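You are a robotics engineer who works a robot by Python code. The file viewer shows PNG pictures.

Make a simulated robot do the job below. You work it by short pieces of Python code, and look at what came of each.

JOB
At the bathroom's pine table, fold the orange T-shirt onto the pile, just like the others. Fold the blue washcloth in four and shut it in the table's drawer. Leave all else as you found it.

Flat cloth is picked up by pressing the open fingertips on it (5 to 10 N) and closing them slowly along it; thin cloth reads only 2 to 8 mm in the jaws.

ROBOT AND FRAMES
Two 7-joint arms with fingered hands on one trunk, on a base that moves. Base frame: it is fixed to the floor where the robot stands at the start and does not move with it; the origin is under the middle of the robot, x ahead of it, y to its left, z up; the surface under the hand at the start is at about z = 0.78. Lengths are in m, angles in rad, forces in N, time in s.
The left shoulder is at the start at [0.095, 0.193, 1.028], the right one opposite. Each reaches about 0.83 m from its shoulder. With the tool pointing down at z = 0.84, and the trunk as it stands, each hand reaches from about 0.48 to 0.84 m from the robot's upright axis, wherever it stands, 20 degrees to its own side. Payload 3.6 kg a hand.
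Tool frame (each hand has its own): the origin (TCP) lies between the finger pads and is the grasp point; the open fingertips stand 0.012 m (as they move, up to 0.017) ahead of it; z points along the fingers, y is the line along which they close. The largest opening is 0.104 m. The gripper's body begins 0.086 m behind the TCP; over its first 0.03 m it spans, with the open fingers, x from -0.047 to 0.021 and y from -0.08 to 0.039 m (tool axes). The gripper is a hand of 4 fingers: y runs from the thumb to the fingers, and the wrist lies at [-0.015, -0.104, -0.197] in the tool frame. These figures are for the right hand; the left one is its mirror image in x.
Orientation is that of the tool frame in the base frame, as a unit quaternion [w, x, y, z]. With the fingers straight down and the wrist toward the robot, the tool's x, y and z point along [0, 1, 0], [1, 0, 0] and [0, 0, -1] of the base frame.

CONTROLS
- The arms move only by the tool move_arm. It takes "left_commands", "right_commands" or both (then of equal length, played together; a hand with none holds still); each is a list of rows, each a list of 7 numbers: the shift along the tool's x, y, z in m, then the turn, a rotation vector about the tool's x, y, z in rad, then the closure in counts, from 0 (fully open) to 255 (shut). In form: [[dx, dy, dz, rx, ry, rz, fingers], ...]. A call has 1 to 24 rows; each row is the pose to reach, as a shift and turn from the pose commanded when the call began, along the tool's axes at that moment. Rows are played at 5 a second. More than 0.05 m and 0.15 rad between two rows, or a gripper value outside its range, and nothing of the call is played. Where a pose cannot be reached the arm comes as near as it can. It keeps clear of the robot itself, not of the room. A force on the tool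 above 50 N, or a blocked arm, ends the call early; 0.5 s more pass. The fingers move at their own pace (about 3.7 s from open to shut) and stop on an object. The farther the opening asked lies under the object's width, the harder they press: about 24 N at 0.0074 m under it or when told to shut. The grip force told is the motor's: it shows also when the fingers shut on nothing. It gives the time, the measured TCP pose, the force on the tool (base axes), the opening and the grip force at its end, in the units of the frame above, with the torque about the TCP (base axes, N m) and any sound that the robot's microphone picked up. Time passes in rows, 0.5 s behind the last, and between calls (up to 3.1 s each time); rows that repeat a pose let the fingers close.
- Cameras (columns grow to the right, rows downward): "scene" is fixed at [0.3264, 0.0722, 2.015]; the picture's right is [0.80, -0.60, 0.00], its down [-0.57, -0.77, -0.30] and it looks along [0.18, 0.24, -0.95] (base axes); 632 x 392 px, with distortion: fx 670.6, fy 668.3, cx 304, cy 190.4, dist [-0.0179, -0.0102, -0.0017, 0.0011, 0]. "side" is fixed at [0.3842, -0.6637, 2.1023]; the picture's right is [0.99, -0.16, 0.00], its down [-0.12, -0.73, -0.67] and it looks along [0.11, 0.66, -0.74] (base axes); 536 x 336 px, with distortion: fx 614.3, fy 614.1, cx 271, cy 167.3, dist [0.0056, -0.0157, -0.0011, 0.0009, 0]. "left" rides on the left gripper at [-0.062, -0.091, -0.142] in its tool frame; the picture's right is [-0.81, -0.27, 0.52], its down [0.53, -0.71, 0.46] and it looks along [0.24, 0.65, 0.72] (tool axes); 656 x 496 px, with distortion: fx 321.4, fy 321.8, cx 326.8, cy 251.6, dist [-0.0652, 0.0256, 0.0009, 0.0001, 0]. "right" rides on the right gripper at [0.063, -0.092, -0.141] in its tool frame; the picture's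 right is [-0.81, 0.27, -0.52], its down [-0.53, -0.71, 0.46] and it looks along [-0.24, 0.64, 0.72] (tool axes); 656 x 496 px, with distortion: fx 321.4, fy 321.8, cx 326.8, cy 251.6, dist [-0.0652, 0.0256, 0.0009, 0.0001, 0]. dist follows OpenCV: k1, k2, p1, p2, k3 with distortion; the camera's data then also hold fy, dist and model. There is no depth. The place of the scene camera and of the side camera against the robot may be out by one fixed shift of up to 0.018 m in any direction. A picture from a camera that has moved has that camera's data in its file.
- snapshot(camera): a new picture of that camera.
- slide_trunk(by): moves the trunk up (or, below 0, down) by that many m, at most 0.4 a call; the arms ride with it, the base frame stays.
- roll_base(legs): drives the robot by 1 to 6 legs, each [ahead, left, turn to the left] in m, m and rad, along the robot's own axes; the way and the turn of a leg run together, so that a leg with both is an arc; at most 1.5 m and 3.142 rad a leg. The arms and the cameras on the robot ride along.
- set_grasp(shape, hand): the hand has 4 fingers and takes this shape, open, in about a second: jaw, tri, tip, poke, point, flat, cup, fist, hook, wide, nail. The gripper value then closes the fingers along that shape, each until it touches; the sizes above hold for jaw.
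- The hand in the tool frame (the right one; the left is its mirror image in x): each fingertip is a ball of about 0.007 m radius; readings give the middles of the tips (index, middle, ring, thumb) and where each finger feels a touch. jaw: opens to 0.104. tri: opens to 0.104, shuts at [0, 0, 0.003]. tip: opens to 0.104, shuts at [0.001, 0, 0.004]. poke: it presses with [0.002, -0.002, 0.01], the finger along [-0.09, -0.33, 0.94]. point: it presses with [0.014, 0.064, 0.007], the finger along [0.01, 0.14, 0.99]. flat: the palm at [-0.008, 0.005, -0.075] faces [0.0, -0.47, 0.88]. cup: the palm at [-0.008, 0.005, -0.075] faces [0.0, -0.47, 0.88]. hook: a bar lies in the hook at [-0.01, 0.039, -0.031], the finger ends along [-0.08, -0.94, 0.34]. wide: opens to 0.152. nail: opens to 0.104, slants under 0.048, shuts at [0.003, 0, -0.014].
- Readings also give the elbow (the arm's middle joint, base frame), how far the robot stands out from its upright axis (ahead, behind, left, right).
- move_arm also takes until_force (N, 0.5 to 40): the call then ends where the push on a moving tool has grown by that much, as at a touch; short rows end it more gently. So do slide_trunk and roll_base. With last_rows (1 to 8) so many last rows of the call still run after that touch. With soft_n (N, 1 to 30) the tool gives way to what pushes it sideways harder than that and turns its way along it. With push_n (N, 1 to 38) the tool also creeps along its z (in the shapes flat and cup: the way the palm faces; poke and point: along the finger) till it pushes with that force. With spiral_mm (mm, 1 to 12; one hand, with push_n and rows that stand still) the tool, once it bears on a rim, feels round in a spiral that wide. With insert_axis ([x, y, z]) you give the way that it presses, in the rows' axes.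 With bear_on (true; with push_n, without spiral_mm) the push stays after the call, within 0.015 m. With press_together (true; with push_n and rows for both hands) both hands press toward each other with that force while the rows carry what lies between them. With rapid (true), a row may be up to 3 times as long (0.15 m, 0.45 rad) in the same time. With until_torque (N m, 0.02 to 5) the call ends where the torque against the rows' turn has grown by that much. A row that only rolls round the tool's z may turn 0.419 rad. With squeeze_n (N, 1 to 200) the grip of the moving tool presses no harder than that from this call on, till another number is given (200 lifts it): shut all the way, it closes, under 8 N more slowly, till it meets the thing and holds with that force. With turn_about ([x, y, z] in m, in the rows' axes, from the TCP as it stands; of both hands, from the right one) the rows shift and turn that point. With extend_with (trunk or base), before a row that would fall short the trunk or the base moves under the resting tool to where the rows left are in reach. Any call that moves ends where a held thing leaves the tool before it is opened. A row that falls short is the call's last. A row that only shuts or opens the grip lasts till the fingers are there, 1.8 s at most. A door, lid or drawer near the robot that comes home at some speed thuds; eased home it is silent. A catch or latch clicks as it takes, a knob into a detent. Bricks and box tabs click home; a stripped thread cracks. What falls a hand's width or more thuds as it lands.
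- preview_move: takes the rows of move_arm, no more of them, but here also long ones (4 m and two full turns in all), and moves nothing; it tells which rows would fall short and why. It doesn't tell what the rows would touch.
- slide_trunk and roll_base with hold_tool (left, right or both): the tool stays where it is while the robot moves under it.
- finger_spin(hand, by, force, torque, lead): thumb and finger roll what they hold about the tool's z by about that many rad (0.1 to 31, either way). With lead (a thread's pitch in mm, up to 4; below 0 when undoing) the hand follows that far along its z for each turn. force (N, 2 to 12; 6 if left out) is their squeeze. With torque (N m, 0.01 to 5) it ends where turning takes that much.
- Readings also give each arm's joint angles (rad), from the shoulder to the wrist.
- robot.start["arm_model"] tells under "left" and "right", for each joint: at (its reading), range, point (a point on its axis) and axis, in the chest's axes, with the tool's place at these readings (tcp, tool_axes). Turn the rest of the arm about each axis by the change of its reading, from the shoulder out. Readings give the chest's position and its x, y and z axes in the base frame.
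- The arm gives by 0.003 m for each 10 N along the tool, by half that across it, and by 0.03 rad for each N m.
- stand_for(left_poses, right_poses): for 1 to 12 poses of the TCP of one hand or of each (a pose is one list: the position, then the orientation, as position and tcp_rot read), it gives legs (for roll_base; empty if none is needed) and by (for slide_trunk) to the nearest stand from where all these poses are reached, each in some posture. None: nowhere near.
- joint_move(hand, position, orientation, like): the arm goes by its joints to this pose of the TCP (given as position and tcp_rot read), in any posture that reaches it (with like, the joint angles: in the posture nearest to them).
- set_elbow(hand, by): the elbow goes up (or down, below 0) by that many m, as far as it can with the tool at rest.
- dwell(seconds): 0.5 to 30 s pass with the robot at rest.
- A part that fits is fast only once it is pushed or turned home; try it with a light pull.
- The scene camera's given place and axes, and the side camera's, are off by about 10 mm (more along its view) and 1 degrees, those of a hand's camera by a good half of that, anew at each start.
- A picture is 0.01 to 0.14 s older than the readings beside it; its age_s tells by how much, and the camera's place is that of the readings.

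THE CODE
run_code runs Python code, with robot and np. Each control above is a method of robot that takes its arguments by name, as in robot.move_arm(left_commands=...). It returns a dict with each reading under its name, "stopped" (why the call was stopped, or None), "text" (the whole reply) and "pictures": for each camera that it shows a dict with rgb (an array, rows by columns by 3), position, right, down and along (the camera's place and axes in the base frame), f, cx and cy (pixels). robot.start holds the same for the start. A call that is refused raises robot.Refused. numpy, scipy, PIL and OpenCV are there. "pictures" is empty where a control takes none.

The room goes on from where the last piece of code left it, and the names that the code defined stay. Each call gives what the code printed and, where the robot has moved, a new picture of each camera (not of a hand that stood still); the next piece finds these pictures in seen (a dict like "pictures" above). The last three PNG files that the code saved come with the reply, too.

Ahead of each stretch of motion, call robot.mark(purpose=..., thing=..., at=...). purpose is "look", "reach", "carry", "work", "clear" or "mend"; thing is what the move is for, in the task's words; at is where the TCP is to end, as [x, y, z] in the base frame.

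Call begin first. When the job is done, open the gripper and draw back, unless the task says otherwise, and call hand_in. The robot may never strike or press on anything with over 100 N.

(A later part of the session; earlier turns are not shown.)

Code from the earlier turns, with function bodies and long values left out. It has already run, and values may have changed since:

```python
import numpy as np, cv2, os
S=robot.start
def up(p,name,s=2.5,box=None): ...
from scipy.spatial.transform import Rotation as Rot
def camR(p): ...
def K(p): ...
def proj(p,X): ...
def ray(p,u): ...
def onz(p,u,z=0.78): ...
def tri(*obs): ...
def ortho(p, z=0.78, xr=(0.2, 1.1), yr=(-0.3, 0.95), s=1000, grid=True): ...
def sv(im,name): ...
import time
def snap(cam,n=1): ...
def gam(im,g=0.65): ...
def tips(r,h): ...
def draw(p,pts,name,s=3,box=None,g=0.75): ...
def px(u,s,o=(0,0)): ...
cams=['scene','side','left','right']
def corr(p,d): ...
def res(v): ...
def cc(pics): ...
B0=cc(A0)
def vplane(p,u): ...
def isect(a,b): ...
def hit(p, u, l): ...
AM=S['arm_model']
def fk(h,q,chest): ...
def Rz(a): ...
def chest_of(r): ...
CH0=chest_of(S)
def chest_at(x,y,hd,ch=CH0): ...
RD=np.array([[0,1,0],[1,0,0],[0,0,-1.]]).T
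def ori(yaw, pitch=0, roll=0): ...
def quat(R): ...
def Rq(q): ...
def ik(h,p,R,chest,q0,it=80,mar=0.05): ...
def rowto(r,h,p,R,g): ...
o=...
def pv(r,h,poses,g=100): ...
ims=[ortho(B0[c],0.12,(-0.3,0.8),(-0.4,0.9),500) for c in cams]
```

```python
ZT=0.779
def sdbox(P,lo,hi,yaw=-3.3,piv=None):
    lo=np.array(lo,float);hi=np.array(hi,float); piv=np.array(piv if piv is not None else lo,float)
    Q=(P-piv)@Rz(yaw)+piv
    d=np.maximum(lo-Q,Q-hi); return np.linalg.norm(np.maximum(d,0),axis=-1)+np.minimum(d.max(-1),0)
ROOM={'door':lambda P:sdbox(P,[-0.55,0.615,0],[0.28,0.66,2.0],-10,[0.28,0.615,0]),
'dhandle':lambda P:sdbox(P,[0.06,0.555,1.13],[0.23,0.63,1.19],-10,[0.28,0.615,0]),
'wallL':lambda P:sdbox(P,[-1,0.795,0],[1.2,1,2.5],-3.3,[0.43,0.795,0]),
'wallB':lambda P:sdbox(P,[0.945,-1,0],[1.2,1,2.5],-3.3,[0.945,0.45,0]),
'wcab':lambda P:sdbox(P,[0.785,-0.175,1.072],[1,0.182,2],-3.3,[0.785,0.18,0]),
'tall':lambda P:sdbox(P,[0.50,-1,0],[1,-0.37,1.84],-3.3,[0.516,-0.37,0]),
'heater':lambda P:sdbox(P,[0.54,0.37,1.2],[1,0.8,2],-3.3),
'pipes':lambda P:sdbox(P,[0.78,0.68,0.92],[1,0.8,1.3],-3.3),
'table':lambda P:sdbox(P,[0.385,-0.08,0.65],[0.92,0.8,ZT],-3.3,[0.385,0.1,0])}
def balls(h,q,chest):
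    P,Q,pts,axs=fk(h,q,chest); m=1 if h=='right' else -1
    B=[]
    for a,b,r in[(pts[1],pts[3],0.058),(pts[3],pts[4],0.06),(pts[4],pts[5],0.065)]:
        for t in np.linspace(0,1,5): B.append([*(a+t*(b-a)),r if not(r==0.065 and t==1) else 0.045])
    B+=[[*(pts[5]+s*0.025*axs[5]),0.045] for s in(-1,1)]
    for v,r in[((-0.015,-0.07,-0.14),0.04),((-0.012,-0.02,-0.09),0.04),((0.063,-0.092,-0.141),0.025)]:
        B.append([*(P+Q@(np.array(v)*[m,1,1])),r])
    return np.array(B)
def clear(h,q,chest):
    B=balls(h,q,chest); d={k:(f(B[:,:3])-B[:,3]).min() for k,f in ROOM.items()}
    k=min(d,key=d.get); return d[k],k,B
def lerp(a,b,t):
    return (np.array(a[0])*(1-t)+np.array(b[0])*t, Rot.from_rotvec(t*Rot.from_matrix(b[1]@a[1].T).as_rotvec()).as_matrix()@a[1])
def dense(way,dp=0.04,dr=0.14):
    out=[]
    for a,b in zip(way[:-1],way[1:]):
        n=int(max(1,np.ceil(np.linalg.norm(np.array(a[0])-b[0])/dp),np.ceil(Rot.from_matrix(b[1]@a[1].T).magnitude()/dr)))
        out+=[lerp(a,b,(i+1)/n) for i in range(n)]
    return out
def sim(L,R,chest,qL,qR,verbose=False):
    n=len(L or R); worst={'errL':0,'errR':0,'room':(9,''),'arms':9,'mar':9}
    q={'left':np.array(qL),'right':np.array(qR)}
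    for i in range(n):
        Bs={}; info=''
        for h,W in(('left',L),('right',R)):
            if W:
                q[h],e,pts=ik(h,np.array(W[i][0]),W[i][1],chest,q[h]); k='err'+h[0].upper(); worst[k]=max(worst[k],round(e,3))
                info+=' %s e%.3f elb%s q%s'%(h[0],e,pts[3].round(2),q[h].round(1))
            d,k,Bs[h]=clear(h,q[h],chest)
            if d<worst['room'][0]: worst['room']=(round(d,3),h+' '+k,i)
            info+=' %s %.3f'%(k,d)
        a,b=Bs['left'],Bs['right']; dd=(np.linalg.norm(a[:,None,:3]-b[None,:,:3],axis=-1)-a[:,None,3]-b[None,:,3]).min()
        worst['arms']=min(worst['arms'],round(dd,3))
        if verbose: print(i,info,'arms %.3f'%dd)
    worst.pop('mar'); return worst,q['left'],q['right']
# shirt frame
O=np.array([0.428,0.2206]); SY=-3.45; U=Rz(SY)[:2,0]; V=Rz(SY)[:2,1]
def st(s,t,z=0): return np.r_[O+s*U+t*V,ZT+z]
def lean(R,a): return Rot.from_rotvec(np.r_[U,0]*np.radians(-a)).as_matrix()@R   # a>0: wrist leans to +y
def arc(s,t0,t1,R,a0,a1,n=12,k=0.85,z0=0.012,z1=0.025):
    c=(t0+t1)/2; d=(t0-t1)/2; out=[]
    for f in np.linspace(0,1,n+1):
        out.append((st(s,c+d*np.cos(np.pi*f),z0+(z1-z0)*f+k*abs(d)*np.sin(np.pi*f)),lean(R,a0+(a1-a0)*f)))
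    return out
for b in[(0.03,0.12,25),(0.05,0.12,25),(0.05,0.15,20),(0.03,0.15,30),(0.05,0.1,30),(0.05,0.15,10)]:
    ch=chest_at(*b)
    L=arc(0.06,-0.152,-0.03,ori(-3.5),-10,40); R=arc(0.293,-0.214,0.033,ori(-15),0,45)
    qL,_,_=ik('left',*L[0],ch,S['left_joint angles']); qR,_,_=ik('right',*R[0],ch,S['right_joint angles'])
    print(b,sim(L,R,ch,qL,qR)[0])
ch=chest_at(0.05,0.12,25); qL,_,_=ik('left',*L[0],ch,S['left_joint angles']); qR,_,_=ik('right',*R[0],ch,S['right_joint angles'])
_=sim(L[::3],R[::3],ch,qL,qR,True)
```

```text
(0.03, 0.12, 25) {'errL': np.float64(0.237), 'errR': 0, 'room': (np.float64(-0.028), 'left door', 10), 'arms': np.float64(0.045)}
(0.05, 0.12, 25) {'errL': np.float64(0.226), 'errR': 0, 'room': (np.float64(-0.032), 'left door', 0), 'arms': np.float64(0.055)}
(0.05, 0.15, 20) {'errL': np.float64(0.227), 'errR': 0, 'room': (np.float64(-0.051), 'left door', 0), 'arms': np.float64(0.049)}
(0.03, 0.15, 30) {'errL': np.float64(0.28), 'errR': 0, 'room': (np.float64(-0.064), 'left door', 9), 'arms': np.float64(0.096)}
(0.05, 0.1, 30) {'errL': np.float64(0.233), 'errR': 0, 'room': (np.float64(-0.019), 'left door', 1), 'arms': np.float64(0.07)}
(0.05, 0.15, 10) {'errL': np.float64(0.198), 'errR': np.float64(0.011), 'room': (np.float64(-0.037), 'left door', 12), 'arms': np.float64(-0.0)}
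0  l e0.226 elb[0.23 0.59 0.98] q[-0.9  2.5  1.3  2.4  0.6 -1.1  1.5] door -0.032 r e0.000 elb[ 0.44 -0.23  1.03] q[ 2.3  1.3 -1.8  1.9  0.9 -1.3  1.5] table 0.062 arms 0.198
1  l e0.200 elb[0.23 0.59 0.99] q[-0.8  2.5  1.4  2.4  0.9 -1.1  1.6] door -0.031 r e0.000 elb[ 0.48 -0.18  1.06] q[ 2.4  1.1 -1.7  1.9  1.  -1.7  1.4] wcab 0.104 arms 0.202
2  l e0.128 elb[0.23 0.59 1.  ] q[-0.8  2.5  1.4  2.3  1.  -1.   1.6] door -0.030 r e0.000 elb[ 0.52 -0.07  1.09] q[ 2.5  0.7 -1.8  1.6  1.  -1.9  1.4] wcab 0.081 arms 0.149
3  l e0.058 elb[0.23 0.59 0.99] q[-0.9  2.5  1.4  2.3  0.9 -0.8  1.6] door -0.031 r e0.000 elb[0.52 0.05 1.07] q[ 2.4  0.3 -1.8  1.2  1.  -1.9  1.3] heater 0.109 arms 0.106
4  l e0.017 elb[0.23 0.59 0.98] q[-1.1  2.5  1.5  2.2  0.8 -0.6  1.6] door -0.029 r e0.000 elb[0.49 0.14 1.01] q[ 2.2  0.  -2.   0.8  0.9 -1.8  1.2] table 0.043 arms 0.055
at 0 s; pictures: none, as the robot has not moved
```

```python
rng=np.random.default_rng(0)
def postures(h,p,R,chest,n=40):
    lo,hi=np.array(AM[h]['range']).T; out=[]
    for i in range(n):
        q0=np.array([rng.uniform(-0.3,2.8),rng.uniform(0,1.4),rng.uniform(-2,1.5),rng.uniform(0.6,2.2),rng.uniform(0,2.5),rng.uniform(-1.8,-0.4),rng.uniform(-2,2)])
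        q,e,pts=ik(h,np.array(p),R,chest,q0,it=50)
        if e<1e-3: out.append((pts[3][2],q,pts[3],clear(h,q,chest)[:2]))
    out.sort(key=lambda a:a[0]); return out
ch=chest_at(0.05,0.12,25)
for i in(0,12):
    o=postures('left',*L[i],ch)
    for a in o[::max(1,len(o)//8)]: print(i,a[1].round(2),a[2].round(2),round(a[3][0],3),a[3][1])
path=dense([(np.array(S['left_position']),Rq(S['left_tcp_rot'])),(np.array([0.42,-0.1,0.88]),ori(-28))])
print(pv(S,'left',path[:24]),len(path))
_=sim(path[1::2],None,CH0,S['left_joint angles'],S['right_joint angles'],True)
```

```text
0 [ 1.68 -0.34 -1.41  1.76  0.39 -1.96  1.12] [0.34 0.32 0.89] 0.063 table
0 [ 1.68 -0.34 -1.41  1.76  0.39 -1.96  1.12] [0.34 0.32 0.89] 0.063 table
0 [ 1.68 -0.34 -1.41  1.76  0.39 -1.96  1.13] [0.34 0.32 0.89] 0.063 table
0 [ 1.68 -0.34 -1.41  1.76  0.39 -1.96  1.13] [0.34 0.32 0.89] 0.063 table
0 [ 1.69 -0.34 -1.42  1.76  0.4  -1.95  1.14] [0.34 0.32 0.89] 0.063 table
0 [ 1.86 -0.32 -1.51  1.76  0.59 -1.87  1.3 ] [0.36 0.34 0.93] 0.063 table
0 [ 2.06 -0.32 -1.62  1.76  0.78 -1.74  1.46] [0.37 0.34 0.98] 0.063 table
0 [ 2.32 -0.35 -1.76  1.76 -2.15  1.53 -1.51] [0.37 0.33 1.06] 0.063 table
0 [ 2.34 -0.35 -1.77  1.76  1.   -1.52  1.64] [0.37 0.33 1.06] 0.063 table
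12 [ 0.93 -0.14 -0.43  2.13  0.57 -1.68  0.49] [0.18 0.33 0.74] 0.046 table
12 [ 0.89 -0.23 -0.37  2.13  0.52 -1.73  0.41] [0.18 0.31 0.74] 0.046 table
12 [ 1.05  0.08 -0.58  2.13  0.71 -1.52  0.71] [0.19 0.41 0.75] 0.046 table
12 [ 1.16  0.22 -0.72  2.13  0.78 -1.38  0.85] [0.19 0.45 0.77] 0.046 table
12 [ 1.29  0.34 -0.86  2.13  0.84 -1.25  0.98] [0.2  0.49 0.8 ] 0.046 table
12 [ 1.32  0.37 -0.9   2.13  0.85 -1.22  1.01] [0.2  0.5  0.81] 0.046 table
12 [ 1.58  0.51 -1.18  2.13  0.9  -1.    1.22] [0.22 0.55 0.87] 0.013 door
12 [ 1.68  0.54 -1.29  2.13  0.9  -0.92  1.29] [0.22 0.56 0.89] 0.001 door
12 [ 1.99  0.57 -1.63  2.13  0.86 -0.69  1.55] [0.24 0.58 0.97] -0.019 door
left hand would fall short: row 5, 6, 7, 8, 9, 10, 11, 12, 13, 14 (row 5: joint 4 at its end (1 is at the shoulder); short by 0.021 m and 0.017 rad; the last pose is in reach with the trunk moved by 0.05 m; with extend_with the robot looks for a place from which the rows are in reach) 14
0  l e0.000 elb[0.08 0.5  0.95] q[ 0.2  1.2  1.1  2.3  1.5 -1.7  0.4] dhandle 0.075 tall 0.098 arms 0.203
1  l e0.006 elb[0.1 0.5 1. ] q[ 0.2  1.4  0.9  2.5  1.5 -1.5  0.7] dhandle 0.071 tall 0.098 arms 0.142
2  l e0.025 elb[0.16 0.49 1.1 ] q[ 0.1  1.8  0.9  2.5  1.5 -1.2  0.9] dhandle 0.029 tall 0.098 arms 0.077
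3  l e0.027 elb[0.23 0.44 1.17] q[-0.   2.1  1.   2.5  1.5 -1.1  1.2] dhandle 0.064 tall 0.098 arms 0.028
4  l e0.009 elb[0.29 0.37 1.2 ] q[-0.1  2.5  1.1  2.5  1.3 -1.   1.5] dhandle 0.144 tall 0.098 arms -0.027
5  l e0.029 elb[0.36 0.35 1.07] q[-0.5  2.5  1.4  2.4  1.2 -1.2  1.5] heater 0.148 tall 0.098 arms -0.028
6  l e0.094 elb[0.36 0.35 1.06] q[-0.6  2.5  1.4  2.3  1.1 -1.1  1.5] heater 0.149 tall 0.098 arms -0.030
at 0 s; pictures: scene, side
```

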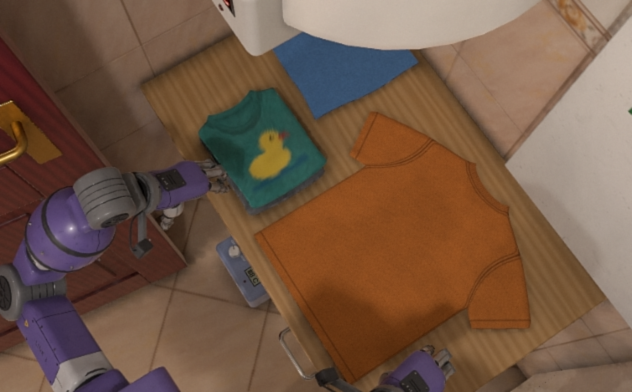

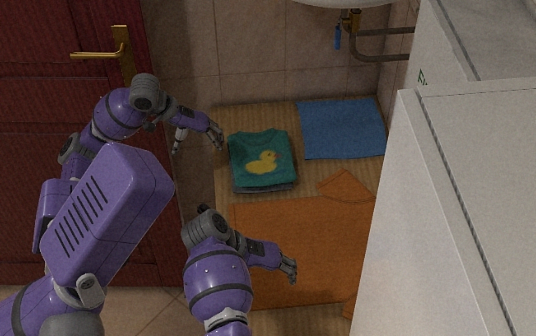

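```python
def rel(poses,b,cur):
    # poses as they lie relative to the robot at stand b, put relative to the robot at its present stand cur=(x,y,rad)
    A=Rz(np.degrees(cur[2])-b[2]); return [(A@(np.array(p)-[b[0],b[1],0])+[cur[0],cur[1],0],A@R) for p,R in poses]
def pv2(r,L,R,g=100):
    kw={}
    if L: kw['left_commands']=[rowto(r,'left',p,Q,g) for p,Q in L]
    if R: kw['right_commands']=[rowto(r,'right',p,Q,g) for p,Q in R]
    o=robot.preview_move(**kw); return ' || '.join(l[:330] for l in o['text'].split('\n') if 'fingertips' not in l)
def geo(h,poses,b):
    ch=chest_at(*b); m=1 if h=='right' else -1; sh=ch[1]@[0.02,-0.1926*m,0]+ch[0]; out=[]
    for p,R in poses:
        w=p+R@[-0.015*m,-0.104,-0.197]; d=Rz(-b[2])@(w-sh); out.append((round(float(np.linalg.norm(d)),2),int(np.degrees(np.arctan2(d[1]*m,d[0])))))
    return out
cur=S['robot x, y, heading']
L=arc(0.06,-0.152,-0.03,ori(-15),0,40); R=arc(0.293,-0.214,0.033,ori(-5),0,25)
for b in[(0.06,0.06,32),(0.04,0.0,30),(0.05,-0.02,35),(0.03,0.03,30),(0.05,0.0,25)]:
    print(b,geo('left',L[::4],b),geo('right',R[::4],b))
    Lr,Rr=rel(L,b,cur),rel(R,b,cur)
    preL=[(np.array([0.47,0.40,0.92]),ori(-10)),(np.array([0.52,0.2,0.9]),ori(-25)),(Lr[0][0]+[0.03,0.05,0.06],Lr[0][1])]
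    preR=[lerp((np.array(S['right_position']),RD),(Rr[0][0]+[0,0,0.08],Rr[0][1]),t) for t in(0.4,0.8,1)]
    print('   ',pv2(S,preL+Lr,preR+Rr))
```

```text
(0.06, 0.06, 32) [(0.38, 58), (0.36, 47), (0.35, 30), (0.38, 20)] [(0.36, -26), (0.39, -12), (0.47, 4), (0.53, 12)]
    left hand would fall short: row 3, 4, 5, 6, 7, 8, 9, 10, 11, 12, 13, 14 (row 3: joint 2 at its end (1 is at the shoulder); short by 0.152 m and 0.14 rad; another posture of the arm reaches the last pose; with extend_with the robot looks for a place from which the rows are in reach)
(0.04, 0.0, 30) [(0.37, 47), (0.36, 35), (0.37, 19), (0.4, 10)] [(0.4, -15), (0.44, -3), (0.53, 10), (0.59, 17)]
    left hand would fall short: row 3, 4, 5, 6, 7, 8, 9, 10, 11 (row 3: joint 2 at its end (1 is at the shoulder); short by 0.091 m and 0.105 rad; another posture of the arm reaches the last pose; with extend_with the robot looks for a place from which the rows are in reach)
(0.05, -0.02, 35) [(0.38, 48), (0.37, 36), (0.38, 21), (0.42, 12)] [(0.38, -18), (0.42, -6), (0.52, 7), (0.58, 13)]
    left hand would fall short: row 3, 4, 5, 6, 7, 8, 9, 10, 11, 12 (row 3: joint 2 at its end (1 is at the shoulder); short by 0.101 m and 0.14 rad; another posture of the arm reaches the last pose; with extend_with the robot looks for a place from which the rows are in reach)
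(0.03, 0.03, 30) [(0.39, 50), (0.37, 39), (0.38, 24), (0.4, 15)] [(0.4, -19), (0.43, -7), (0.52, 7), (0.58, 14)]
    left hand would fall short: row 3, 4, 5, 6, 7, 8, 9, 10, 11, 12, 13 (row 3: joint 2 at its end (1 is at the shoulder); short by 0.124 m and 0.122 rad; another posture of the arm reaches the last pose; with extend_with the robot looks for a place from which the rows are in reach)
(0.05, 0.0, 25) [(0.35, 43), (0.33, 30), (0.34, 13), (0.38, 3)] [(0.4, -8), (0.44, 3), (0.54, 17), (0.6, 23)]
    left hand would fall short: row 3, 4, 5, 6, 7, 8, 9 (row 3: joint 2 at its end (1 is at the shoulder); short by 0.051 m and 0.052 rad; another posture of the arm reaches the last pose; with extend_with the robot looks for a place from which the rows are in reach)
at 0 s; pictures: scene, side
```

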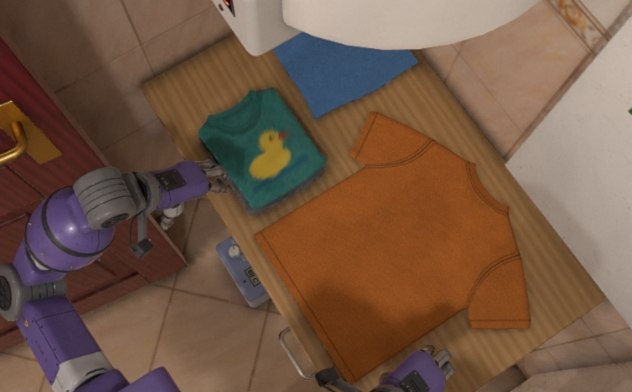

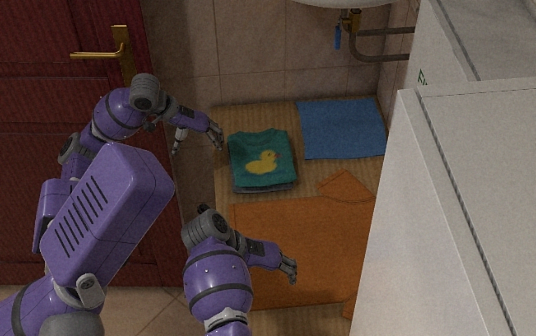

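```python
tp=np.array([0.46,0.17,0.89]);tR=ori(-40)
o=postures('left',tp,tR,CH0,50)
for a in o[::max(1,len(o)//10)]: print(a[1].round(2),a[2].round(2),round(a[3][0],3),a[3][1])
def jsim(h,q0,q1,chest,other):
    for t in np.linspace(0,1,9):
        q=np.array(q0)*(1-t)+np.array(q1)*t; P,Q,pts,_=fk(h,q,chest); d,k,B=clear(h,q,chest)
        dd=(np.linalg.norm(B[:,None,:3]-other[None,:,:3],axis=-1)-B[:,None,3]-other[None,:,3]).min()
        print(round(t,2),P.round(2),'z',Q[:,2].round(2),'elb',pts[3].round(2),k,round(d,3),'other',round(dd,3))
c=[a for a in o if a[1][4]>0]; qa=min(c,key=lambda a:abs(a[0]-0.84))[1]; print(qa)
jsim('left',S['left_joint angles'],qa,CH0,balls('right',S['right_joint angles'],CH0))
```

```text
[ 1.32  0.6  -0.13  2.27  1.15 -1.96  0.17] [0.28 0.37 0.85] 0.075 table
[ 1.35  0.74 -0.22  2.27  1.23 -1.82  0.23] [0.27 0.4  0.87] 0.099 table
[ 1.36  0.77 -0.25  2.27  1.24 -1.79  0.24] [0.27 0.4  0.88] 0.105 table
[ 1.43  0.91 -0.38  2.27  1.31 -1.64  0.29] [0.26 0.43 0.91] 0.124 door
[ 1.45  0.94 -0.41  2.27  1.32 -1.6   0.3 ] [0.25 0.44 0.92] 0.119 door
[ 1.5   1.   -0.49  2.27  1.35 -1.54  0.31] [0.25 0.45 0.93] 0.111 door
[ 1.53  1.02 -0.53  2.27  1.36 -1.5   0.32] [0.25 0.45 0.94] 0.107 door
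[ 1.81  1.17 -0.89  2.27  1.43 -1.3   0.36] [0.23 0.47 0.99] 0.089 door
[ 2.    1.22 -1.12  2.27  1.46 -1.21  0.37] [0.23 0.48 1.01] 0.086 door
[ 2.1   1.23 -1.23  2.27  1.48 -1.17  0.37] [0.22 0.48 1.02] 0.077 dhandle
[-0.04  2.01  0.77  2.27  1.62 -0.77  0.38] [0.21 0.47 1.13] 0.039 dhandle
[ 0.22  2.21  0.4   2.27  1.77 -0.51  0.33] [0.2  0.44 1.2 ] 0.071 dhandle
[ 1.3217  0.6011 -0.1254  2.2744  1.1507 -1.9571  0.173 ]
0.0 [0.37 0.45 0.95] z [-0.  0. -1.] elb [0.07 0.49 0.94] dhandle 0.03 other 0.24
0.12 [0.38 0.43 0.92] z [-0.03 -0.05 -1.  ] elb [0.08 0.48 0.91] dhandle 0.044 other 0.24
0.25 [0.39 0.41 0.9 ] z [-0.05 -0.08 -1.  ] elb [0.1  0.47 0.89] dhandle 0.068 other 0.24
0.38 [0.4  0.38 0.88] z [-0.07 -0.11 -0.99] elb [0.12 0.46 0.86] door 0.096 other 0.238
0.5 [0.41 0.34 0.87] z [-0.08 -0.13 -0.99] elb [0.15 0.44 0.85] door 0.11 other 0.216
0.62 [0.43 0.3  0.87] z [-0.08 -0.12 -0.99] elb [0.18 0.43 0.84] door 0.128 other 0.188
0.75 [0.44 0.26 0.87] z [-0.07 -0.1  -0.99] elb [0.21 0.41 0.83] table 0.111 other 0.157
0.88 [0.45 0.21 0.88] z [-0.05 -0.06 -1.  ] elb [0.25 0.39 0.84] table 0.094 other 0.123
1.0 [0.46 0.17 0.89] z [ 0. -0. -1.] elb [0.28 0.37 0.85] table 0.075 other 0.083
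at 0 s; pictures: none, as the robot has not moved
```

```python
def show(r):
    for h in('left','right'):
        R=Rq(r[h+'_tcp_rot']); yaw=np.degrees(np.arctan2(R[1,1],R[0,1]))
        print(h,np.array(r[h+'_position']),'yaw %.1f'%yaw,'z',R[:,2].round(2),'F',r[h+'_force'],'gap',r[h+'_finger_gap'],'grip',r[h+'_grip_force'],'elb',r[h+'_elbow'],'q',np.round(r[h+'_joint angles'],2).tolist(),'clear %.3f %s'%clear(h,r[h+'_joint angles'],chest_of(r))[:2])
    print('t',r['time_s'],'stopped',r['stopped'],'base',r['robot x, y, heading'],'chest',r['chest position'])
    ex={k:v for k,v in r.items() if k not in S and k!='pictures'}
    if ex: print(ex)
robot.mark(purpose='reach',thing='orange T-shirt, right hem corner',at=[0.46,0.17,0.89])
t0=time.time()
r=robot.joint_move(hand='left',position=list(tp),orientation=quat(tR),like=[1.35,0.74,-0.22,2.27,1.23,-1.82,0.23])
print(time.time()-t0); show(r)
```

```text
3.1467177867889404
left [0.4602 0.1696 0.8897] yaw -39.8 z [-0. -0. -1.] F [0.2, 0.5, 0.3] gap 0.1037 grip 0.0 elb [0.258, 0.431, 0.905] q [1.43, 0.9, -0.37, 2.27, 1.3, -1.65, 0.29] clear 0.126 door
right [0.4742 0.0232 0.9862] yaw 0.0 z [ 0.  0. -1.] F [0.0, 0.1, -0.1] gap 0.1037 grip 0.0 elb [0.37, -0.279, 1.15] q [2.62, 0.37, -1.46, 2.0, 1.38, -1.68, 1.6] clear 0.098 tall
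t 2.7 stopped None base [-0.0025, 0.0003, -0.003] chest [0.0789, -0.0001, 1.0399]
at 3 s; pictures: scene, left, side
```

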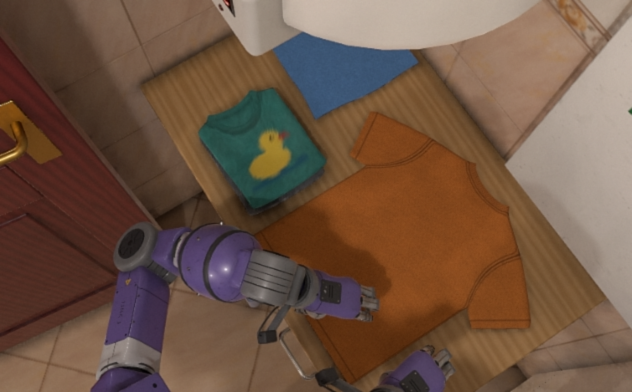

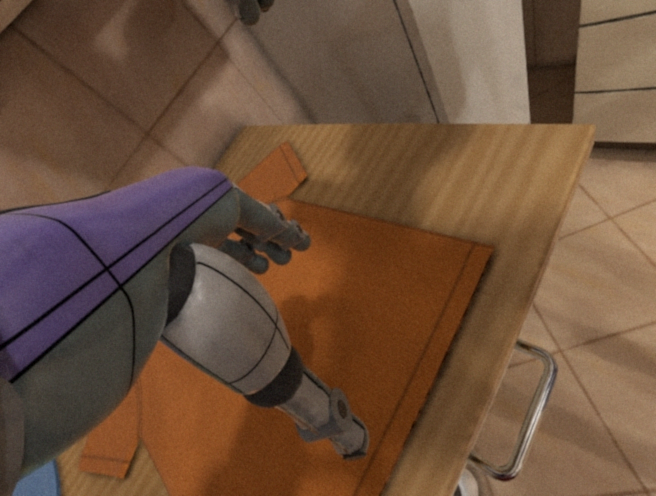

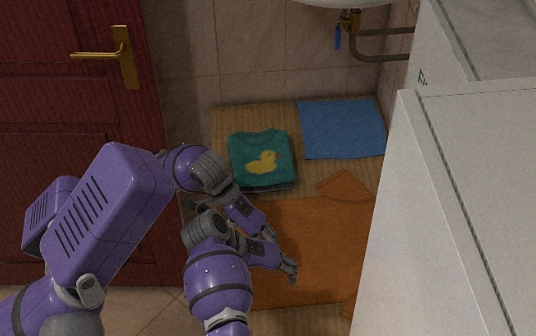

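```python
C=cc(seen)
sv(np.concatenate([gam(ortho(C['left'],z,(0.0,0.7),(-0.9,0.4),600)) for z in(0.0,0.25)],1),'a.png')
cur=r['robot x, y, heading']
L=arc(0.06,-0.152,-0.03,ori(-15),0,40); R=arc(0.293,-0.214,0.033,ori(0),0,25)
for b in[(0.06,0.06,32),(0.05,0.02,30),(0.04,0.0,30),(0.05,0.03,25),(0.06,0.05,22)]:
    print(b,geo('left',L[::4],b),geo('right',R[::4],b))
    Lr,Rr=rel(L,b,cur),rel(R,b,cur)
    preL=[lerp((np.array(r['left_position']),tR),(Lr[0][0]+[0,0,0.05],Lr[0][1]),t) for t in(0.3,0.7,1)]
    preR=[lerp((np.array(S['right_position']),RD),(Rr[0][0]+[0,0,0.05],Rr[0][1]),t) for t in(0.4,0.8,1)]
    print('   ',pv2(r,preL+Lr,preR+Rr))
```

```text
(0.06, 0.06, 32) [(0.38, 58), (0.36, 47), (0.35, 30), (0.38, 20)] [(0.36, -27), (0.39, -14), (0.46, 3), (0.52, 11)]
    every row is in reach
(0.05, 0.02, 30) [(0.37, 50), (0.35, 38), (0.36, 22), (0.39, 12)] [(0.38, -19), (0.42, -6), (0.5, 9), (0.56, 15)]
    every row is in reach
(0.04, 0.0, 30) [(0.37, 47), (0.36, 35), (0.37, 19), (0.4, 10)] [(0.4, -16), (0.43, -4), (0.52, 10), (0.59, 16)]
    every row is in reach
(0.05, 0.03, 25) [(0.36, 48), (0.34, 36), (0.34, 18), (0.37, 8)] [(0.39, -13), (0.43, -1), (0.51, 13), (0.58, 20)]
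    every row is in reach
(0.06, 0.05, 22) [(0.35, 49), (0.32, 37), (0.32, 18), (0.34, 7)] [(0.39, -12), (0.42, 0), (0.51, 15), (0.57, 22)]
    every row is in reach
at 3 s; pictures: scene, side, a.png
```

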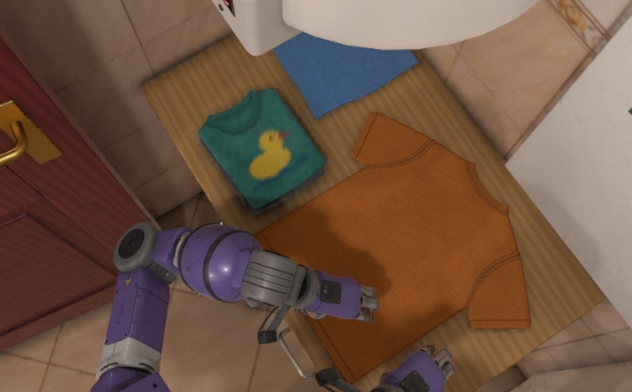

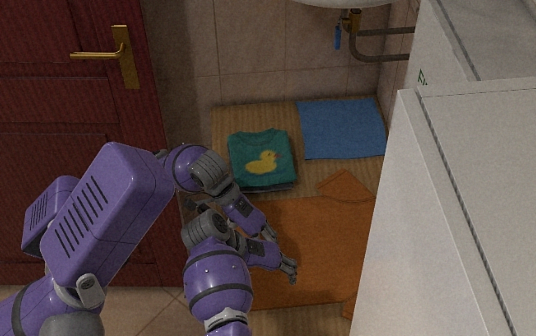

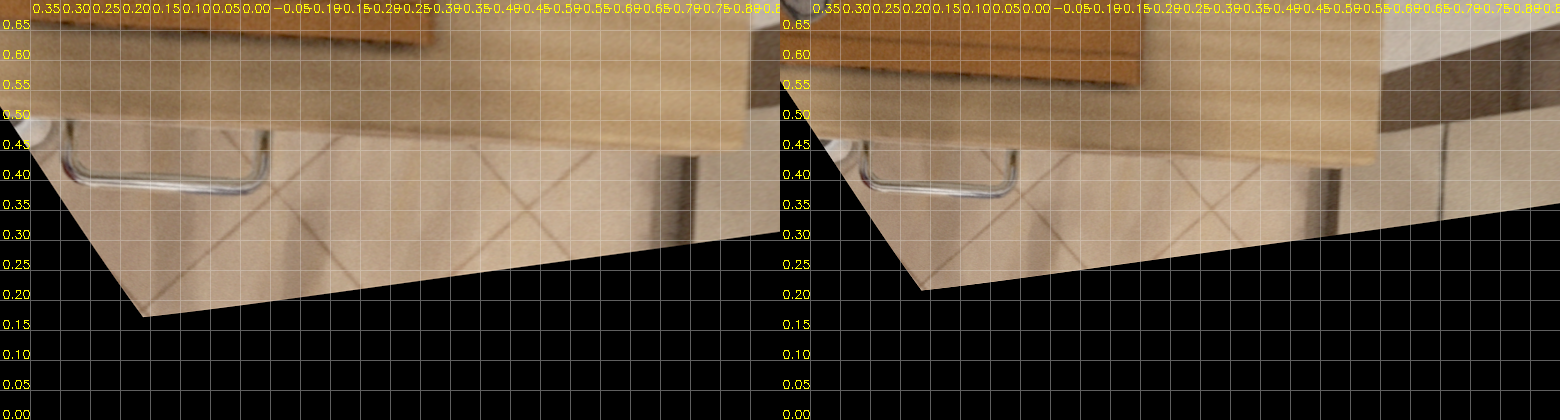

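```python
G={'left':0,'right':0}
def pose(r,h): return (np.array(r[h+'_position']),Rq(r[h+'_tcp_rot']))
def resample(way,n,ease=True):
    d=[0]
    for a,b in zip(way[:-1],way[1:]): d.append(d[-1]+max(np.linalg.norm(np.array(a[0])-b[0]),0.3*Rot.from_matrix(b[1]@a[1].T).magnitude(),1e-6))
    d=np.array(d)/d[-1]; out=[]
    for i in range(1,n+1):
        t=i/n
        if ease: t=0.5*t+0.5*(1-np.cos(np.pi*t))/2
        k=min(np.searchsorted(d,t,side='right')-1,len(d)-2); out.append(lerp(way[k],way[k+1],(t-d[k])/(d[k+1]-d[k])))
    return out
def mk(h,poses,g):
    if g is None: g=G[h]
    if np.isscalar(g): g=[g]*len(poses)
    return [[float(x) for x in rowto(r,h,p,Q,int(round(k)))] for (p,Q),k in zip(poses,g)]
def go(L=None,R=None,gL=None,gR=None,check=True,quiet=False,**kw):
    global r
    c={}
    if L: c['left_commands']=mk('left',L,gL)
    if R: c['right_commands']=mk('right',R,gR)
    if check:
        t=robot.preview_move(**c)['text']
        if 'fall short' in t: print('NOT RUN',t[:900]); raise RuntimeError('falls short')
    t0=time.time(); r=robot.move_arm(**c,**kw)
    for h in('left','right'):
        if h+'_commands' in c: G[h]=c[h+'_commands'][-1][6]
    if not quiet: show(r); print('wall %.0f s'%(time.time()-t0))
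    return r
def to(h,*ws,n=10,ease=True): return resample([pose(r,h)]+list(ws),n,ease)
def roll_to(x,y,hd,**kw):
    global r
    c=r['robot x, y, heading']; th=np.radians(hd)-c[2]
    d=Rz(-np.degrees(c[2]+th/2))@[x-c[0],y-c[1],0]/np.sinc(th/2/np.pi)
    r=robot.roll_base(legs=[[float(d[0]),float(d[1]),float(th)]],**kw); show(r)
pL=st(0.042,-0.1525,0.06); pR=np.array([0.729,-0.017,ZT+0.06])
L=to('left',(pL,ori(-8)),n=10); R=to('right',(pR,ori(-15)),n=10)
print(sim(L,R,chest_of(r),r['left_joint angles'],r['right_joint angles'])[0])
robot.mark(purpose='reach',thing='orange T-shirt, right hem corner and right sleeve',at=list(pR))
go(L,R,np.linspace(15,145,10),np.linspace(15,145,10))
print(r['left_fingertips'],r['right_fingertips'])
roll_to(0.06,0.06,32,hold_tool='both')
```

```text
{'errL': 0, 'errR': 0, 'room': (np.float64(0.059), 'left table', 8), 'arms': np.float64(0.071)}
left [0.4606 0.0659 0.8393] yaw -8.1 z [ 0.  0. -1.] F [0.4, 0.3, 0.2] gap 0.0436 grip 0.1 elb [0.335, 0.353, 0.907] q [1.68, 0.62, -0.98, 2.37, 0.76, -1.88, 1.18] clear 0.083 table
right [ 0.7288 -0.0177  0.8391] yaw -15.0 z [-0.  0. -1.] F [0.2, 0.1, 0.2] gap 0.0587 grip 0.0 elb [0.408, -0.197, 1.045] q [2.27, 0.11, -1.68, 0.94, 1.09, -1.25, 1.2] clear 0.090 wcab
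t 5.3 stopped None base [-0.0025, 0.0003, -0.003] chest [0.0787, -0.0002, 1.04]
{"left joints allow a turn about the tool's z of": [2.967, -1.396], "right joints allow a turn about the tool's z of": [0.524, -1.222]}
wall 4 s
[[-0.0062, 0.0276, 0.004], [0.0118, 0.0287, 0.0041], [0.0279, 0.0299, 0.0], [0.0, -0.0294, 0.0034]] [[0.0058, 0.0277, 0.004], [-0.0113, 0.0293, 0.004], [-0.0275, 0.0305, -0.0002], [-0.0002, -0.0423, 0.0032]]
left [0.4607 0.0637 0.8392] yaw -8.3 z [ 0.  0. -1.] F [-0.1, 0.3, -0.1] gap 0.0446 grip 0.1 elb [0.321, 0.351, 0.911] q [1.78, -0.17, -1.3, 2.04, 0.65, -1.84, 1.13] clear 0.094 table
right [ 0.7286 -0.0205  0.8392] yaw -15.3 z [-0. -0. -1.] F [0.3, 0.1, -0.3] gap 0.0454 grip 0.0 elb [0.482, -0.259, 1.038] q [2.35, 1.36, -1.7, 1.96, 0.96, -1.48, 1.45] clear 0.051 tall
t 10.5 stopped None base [0.0613, 0.0611, 0.556] chest [0.1291, 0.1005, 1.0402]
at 10 s; pictures: scene, right, left, side
```

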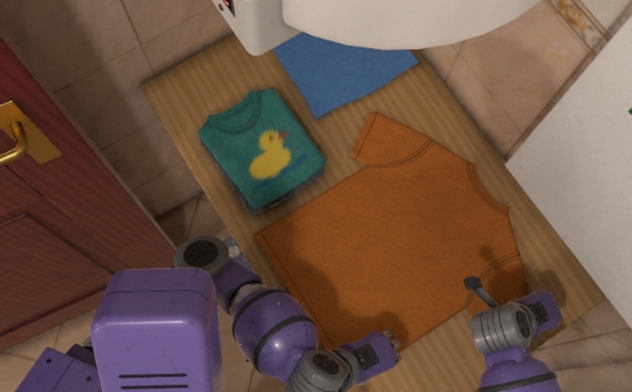

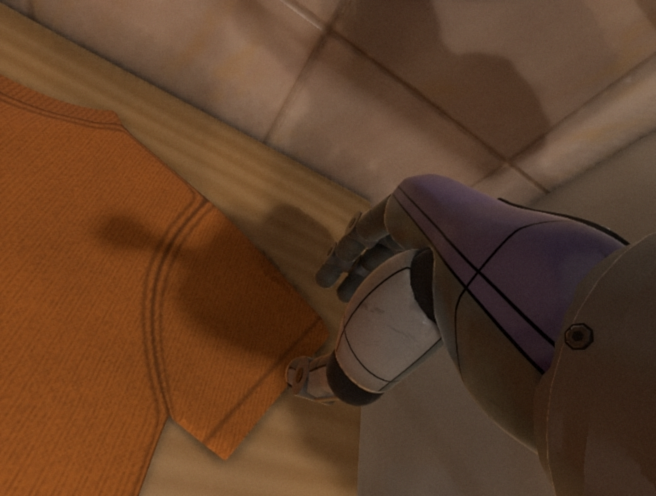

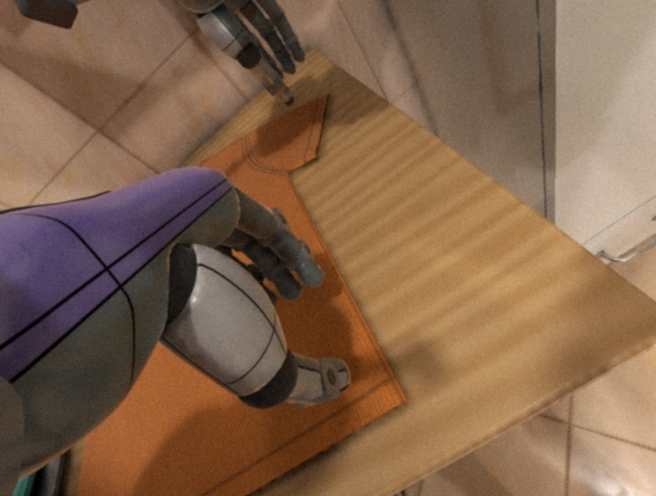

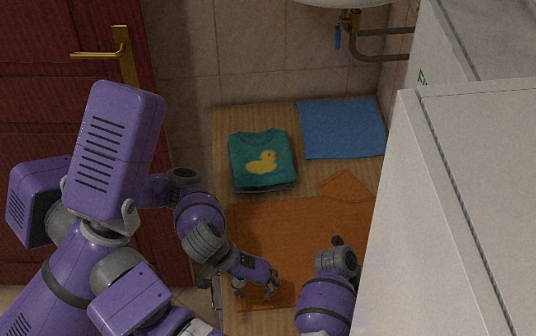

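```python
def ortho_m(p,c,half=0.08,z=ZT+0.003,pts=[],s=4000,g=0.7):
    xr=(c[0]-half,c[0]+half); yr=(c[1]-half,c[1]+half)
    im=gam(ortho(p,z,xr,yr,s,grid=False),g); ov=im.copy()
    for x in np.arange(np.ceil(xr[0]*50)/50,xr[1],0.02):
        k=int(round((xr[1]-x)*s)); cv2.line(ov,(0,k),(im.shape[1],k),(255,255,255),1); cv2.putText(im,'%.2f'%x,(2,k-2),0,0.4,(0,0,255),1); cv2.putText(ov,'%.2f'%x,(2,k-2),0,0.4,(0,0,255),1)
    for y in np.arange(np.ceil(yr[0]*50)/50,yr[1],0.02):
        k=int(round((yr[1]-y)*s)); cv2.line(ov,(k,0),(k,im.shape[0]),(255,255,255),1); cv2.putText(im,'%.2f'%y,(k+2,12),0,0.4,(0,0,255),1); cv2.putText(ov,'%.2f'%y,(k+2,12),0,0.4,(0,0,255),1)
    im=cv2.addWeighted(ov,0.25,im,0.75,0)
    for q in pts: cv2.circle(im,(int((yr[1]-q[1])*s),int((xr[1]-q[0])*s)),int(0.007*s),(0,255,0),1)
    n=int(2*half*s); return im[:n,:n]
C=cc(seen)
sv(np.concatenate([ortho_m(C[h],r[h+'_position'],pts=tips(r,h)) for h in('left','right')],1),'a.png')
print(r['text'])
```

```text
time_s: 10.5
left_position: [0.4607, 0.0637, 0.8392]
left_tcp_rot: [-0.001, 0.756, 0.654, 0.001]
left_force: [-0.1, 0.3, -0.1]
left_ft_torque: [-0.04, -0.02, -0.02]
left_finger_gap: 0.0446
left_grip_force: 0.1
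left_shape: jaw
left_fingertips: [[-0.0057, 0.0287, 0.0039], [0.011, 0.0291, 0.0041], [0.0279, 0.0299, 0.0], [0.0005, -0.0313, 0.0025]]
left_joint angles: [1.784, -0.171, -1.302, 2.035, 0.654, -1.843, 1.134]
left_elbow: [0.321, 0.351, 0.911]
right_position: [0.7286, -0.0205, 0.8392]
right_tcp_rot: [0.0, 0.795, 0.607, -0.002]
right_force: [0.3, 0.1, -0.3]
right_ft_torque: [0.0, 0.02, -0.01]
right_finger_gap: 0.0454
right_grip_force: 0.0
right_shape: jaw
right_fingertips: [[0.0066, 0.0303, 0.0035], [-0.0113, 0.0293, 0.004], [-0.0275, 0.0305, -0.0002], [0.0001, -0.03, 0.0027]]
right_joint angles: [2.349, 1.36, -1.705, 1.96, 0.962, -1.48, 1.454]
right_elbow: [0.482, -0.259, 1.038]
trunk travel left (down, up): [-0.256, 0.28]
robot x, y, heading: [0.0613, 0.0611, 0.556]
stands out: [0.57, 0.29, 0.26, 0.56]
chest position: [0.1291, 0.1005, 1.0402]
chest axes: [[0.6829, 0.4253, -0.594], [-0.5287, 0.8488, -0.0001], [0.5041, 0.3141, 0.8045]]
at 10 s; pictures: a.png
```

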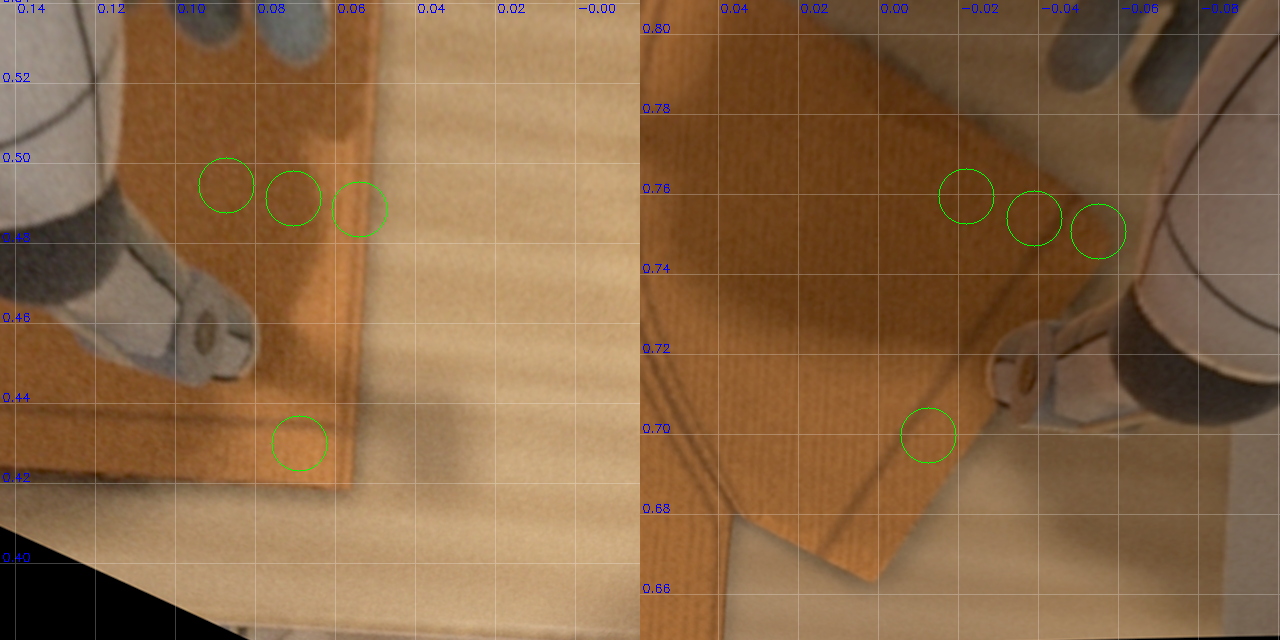

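```python
pL=np.array([0.4615,0.067,0.799]); pR=np.array([0.7286,-0.019,0.799])
go(to('left',(pL,ori(-8)),n=4),to('right',(pR,ori(-15)),n=4),quiet=True)
print(r['left_force'],r['right_force'])
go([pose(r,'left')]*6,[pose(r,'right')]*6,push_n=6,check=False)
print(r['left_fingertips'],r['right_fingertips'])
```

```text
[-0.4, 0.5, -0.3] [0.1, 0.1, -0.1]
left [0.4617 0.067  0.7928] yaw -8.2 z [ 0.  0. -1.] F [-0.2, 0.2, 6.9] gap 0.0454 grip 0.1 elb [0.316, 0.373, 0.916] q [1.82, -0.1, -1.47, 2.03, 0.64, -1.68, 1.24] clear 0.064 table
right [ 0.7291 -0.0188  0.7933] yaw -14.8 z [ 0. -0. -1.] F [-0.2, -0.3, 7.2] gap 0.0431 grip 0.1 elb [0.484, -0.257, 1.028] q [2.26, 1.35, -1.76, 1.96, 0.88, -1.38, 1.53] clear 0.054 tall
t 13.5 stopped None base [0.0613, 0.0611, 0.556] chest [0.1284, 0.1006, 1.0404]
{'left_mean force': [-0.01, 0.39, 3.76], 'right_mean force': [0.02, -0.13, 3.86], "left joints allow a turn about the tool's z of": [2.618, -0.873], "right joints allow a turn about the tool's z of": [1.92, -3.665]}
wall 14 s
[[-0.0057, 0.0287, 0.0039], [0.011, 0.0291, 0.0041], [0.0279, 0.0299, 0.0], [0.0005, -0.0313, 0.0025]] [[0.0062, 0.0296, 0.0038], [-0.0105, 0.0298, 0.0048], [-0.0275, 0.0305, -0.0002], [0.0001, -0.03, 0.0027]]
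at 13 s; pictures: scene, right, left, side
```

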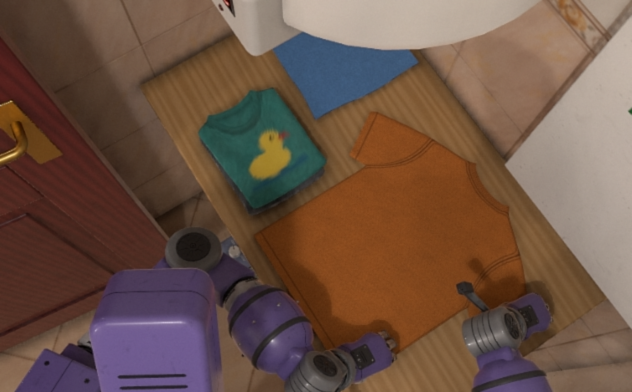

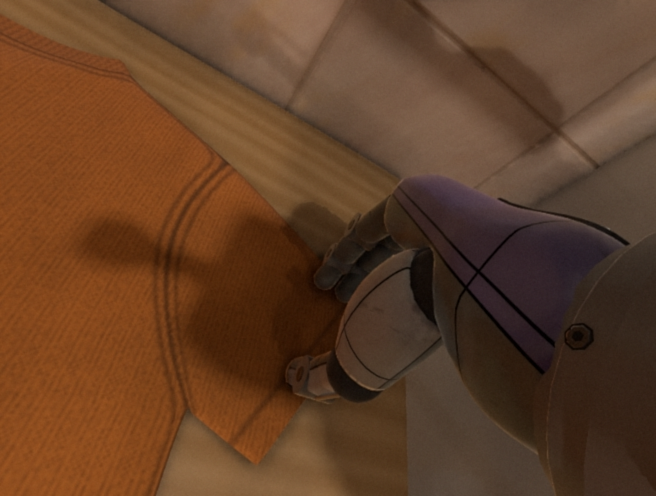

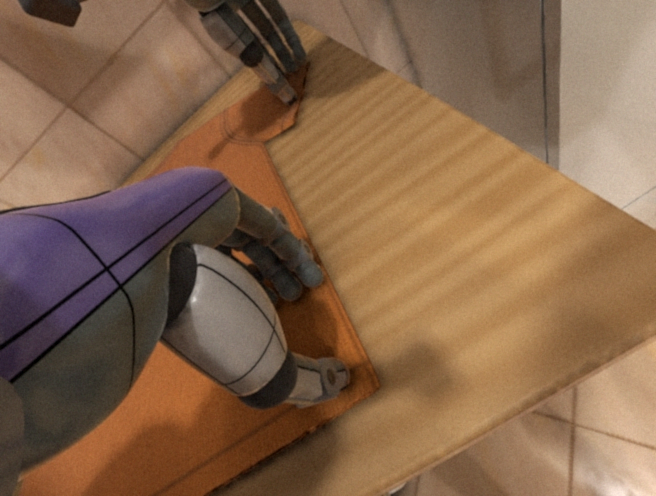

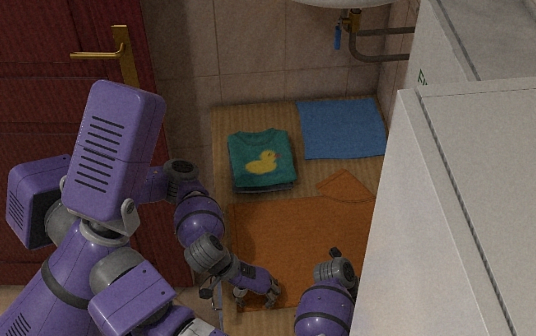

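```python
def pinch(sh,push=6,step=10,hands=('left','right'),pre=0,post=3,**kw):
    # sh: hand -> fraction of the half closing that the TCP follows along tool y (+1: fingers stay, -1: thumb stays)
    global r
    c={}; g0=max(G[h] for h in hands); n=int(np.ceil((255-min(G[h] for h in hands))/step))
    for h in hands:
        half=(255-G[h])/255*0.104/2*0.93; rows=[[0,0,0,0,0,0,G[h]]]*pre
        for i in range(1,n+1): rows.append([0,float(sh[h]*half*i/n),0,0,0,0,int(round(G[h]+(255-G[h])*i/n))])
        rows+=[rows[-1]]*post; c[h+'_commands']=rows; G[h]=255
    t0=time.time(); r=robot.move_arm(**c,push_n=push,**kw); show(r); print('wall %.0f'%(time.time()-t0))
    for h in hands: print(r[h+'_fingertips'])
robot.mark(purpose='work',thing='orange T-shirt: pinch the right side',at=[0.482,0.064,0.793])
pinch({'left':1,'right':-1})
```

```text
left [0.4816 0.0642 0.7923] yaw -8.2 z [ 0.  0. -1.] F [-0.1, 0.7, 2.0] gap 0.007 grip 24.0 elb [0.319, 0.367, 0.919] q [1.83, -0.12, -1.46, 1.95, 0.65, -1.64, 1.19] clear 0.063 table
right [ 0.7087 -0.0122  0.7933] yaw -14.8 z [ 0. -0. -1.] F [0.8, 0.6, 6.7] gap 0.0 grip 0.0 elb [0.481, -0.26, 1.027] q [2.25, 1.36, -1.74, 2.04, 0.86, -1.42, 1.58] clear 0.051 tall
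t 17.0 stopped stopped in row 14 (right hand): the held thing left the tool; the commanded pose is now the measured one base [0.0613, 0.0611, 0.556] chest [0.1287, 0.1007, 1.0403]
{'left_mean force': [-1.14, 1.07, 6.51], 'right_mean force': [1.17, -0.07, 5.76], "left joints allow a turn about the tool's z of": [2.269, -0.873], "right joints allow a turn about the tool's z of": [1.745, -4.014], 'stopped in row 14 (right hand)': 'the held thing left the tool; the commanded pose is now the measured one'}
wall 73
[[-0.0076, 0.01, 0.0033], [0.0106, 0.0106, 0.0026], [0.0266, 0.006, 0.0], [-0.0026, -0.0035, 0.001]]
[[0.0066, 0.0059, 0.0039], [-0.0108, 0.0057, 0.004], [-0.0272, 0.0006, -0.0001], [-0.0022, 0.0024, 0.0011]]
at 17 s; pictures: scene, right, left, side
```

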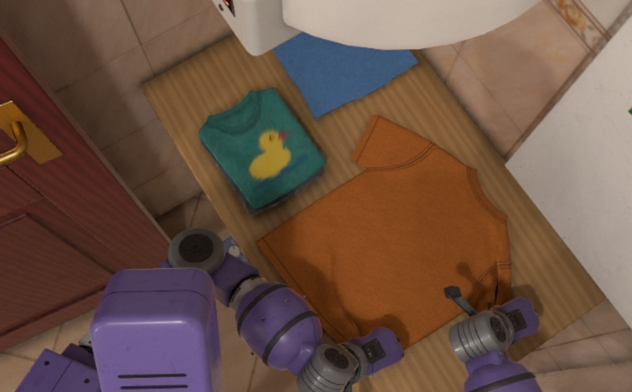

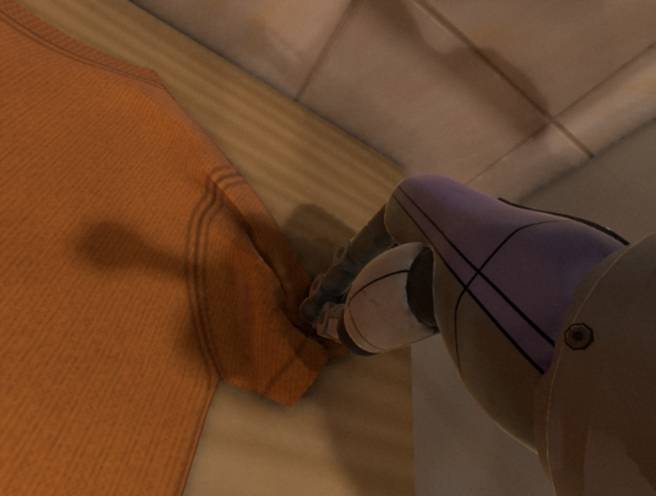

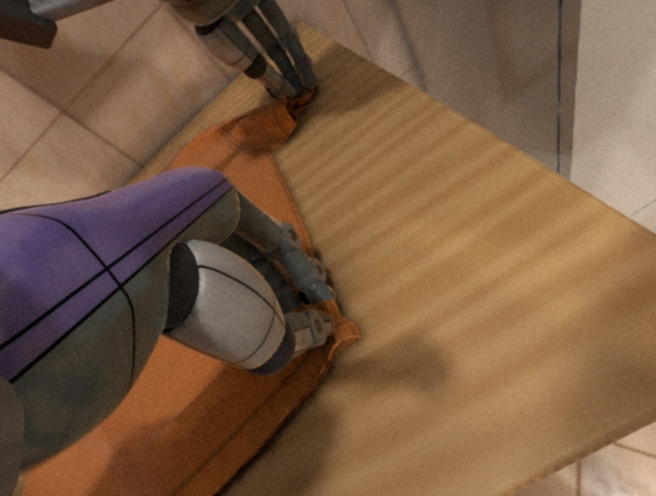

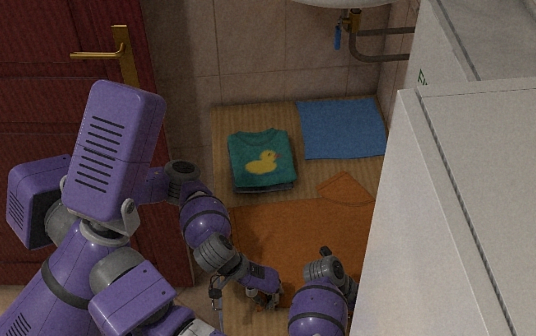

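```python
def zoom(p,box,s,g=0.55):
    im=gam(p['rgb'],g)[box[1]:box[3],box[0]:box[2]]; return cv2.resize(im,None,fx=s,fy=s,interpolation=cv2.INTER_CUBIC)
pr=snap('right',3);pl=snap('left',4)
sv(np.concatenate([zoom(pr,(200,220,400,420),4),zoom(pl,(230,220,430,420),4)],1),'a.png')
sv(zoom(pl,(200,40,360,170),6),'b.png')
C=cc(seen); sv(ortho(C['scene'],0.78,(0.35,0.95),(-0.12,0.55),1400),'c.png')
print(r['text'])
```

```text
right diff 3.2854943204169946 None
left diff 5.487841758457908 None
time_s: 17.0
left_position: [0.4816, 0.0642, 0.7923]
left_tcp_rot: [0.0, 0.756, 0.655, 0.001]
left_force: [-0.1, 0.7, 2.0]
left_mean force: [-1.14, 1.07, 6.51]
left_ft_torque: [-0.04, 0.0, -0.02]
left_finger_gap: 0.007
left_grip_force: 24.0
left_shape: jaw
left_fingertips: [[-0.0076, 0.01, 0.0033], [0.0106, 0.0106, 0.0026], [0.0266, 0.006, 0.0], [-0.0026, -0.0035, 0.001]]
left_joint angles: [1.829, -0.12, -1.457, 1.948, 0.648, -1.639, 1.192]
left_elbow: [0.319, 0.367, 0.919]
right_position: [0.7087, -0.0122, 0.7933]
right_tcp_rot: [0.001, 0.792, 0.61, 0.001]
right_force: [0.8, 0.6, 6.7]
right_mean force: [1.17, -0.07, 5.76]
right_ft_torque: [-0.06, 0.05, -0.01]
right_finger_gap: 0.0
right_grip_force: 0.0
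right_shape: jaw
right_fingertips: [[0.0066, 0.0059, 0.0039], [-0.0108, 0.0057, 0.004], [-0.0272, 0.0006, -0.0001], [-0.0022, 0.0024, 0.0011]]
right_joint angles: [2.248, 1.365, -1.745, 2.037, 0.862, -1.422, 1.583]
right_elbow: [0.481, -0.26, 1.027]
left joints allow a turn about the tool's z of: [2.269, -0.873]
right joints allow a turn about the tool's z of: [1.745, -4.014]
trunk travel left (down, up): [-0.256, 0.28]
robot x, y, heading: [0.0613, 0.0611, 0.556]
stands out: [0.55, 0.29, 0.26, 0.56]
chest position: [0.1287, 0.1007, 1.0403]
chest axes: [[0.6831, 0.4253, -0.5937], [-0.5288, 0.8487, -0.0004], [0.5037, 0.3142, 0.8047]]
stopped in row 14 (right hand): the held thing left the tool; the commanded pose is now the measured one
at 19 s; pictures: a.png, b.png, c.png
```

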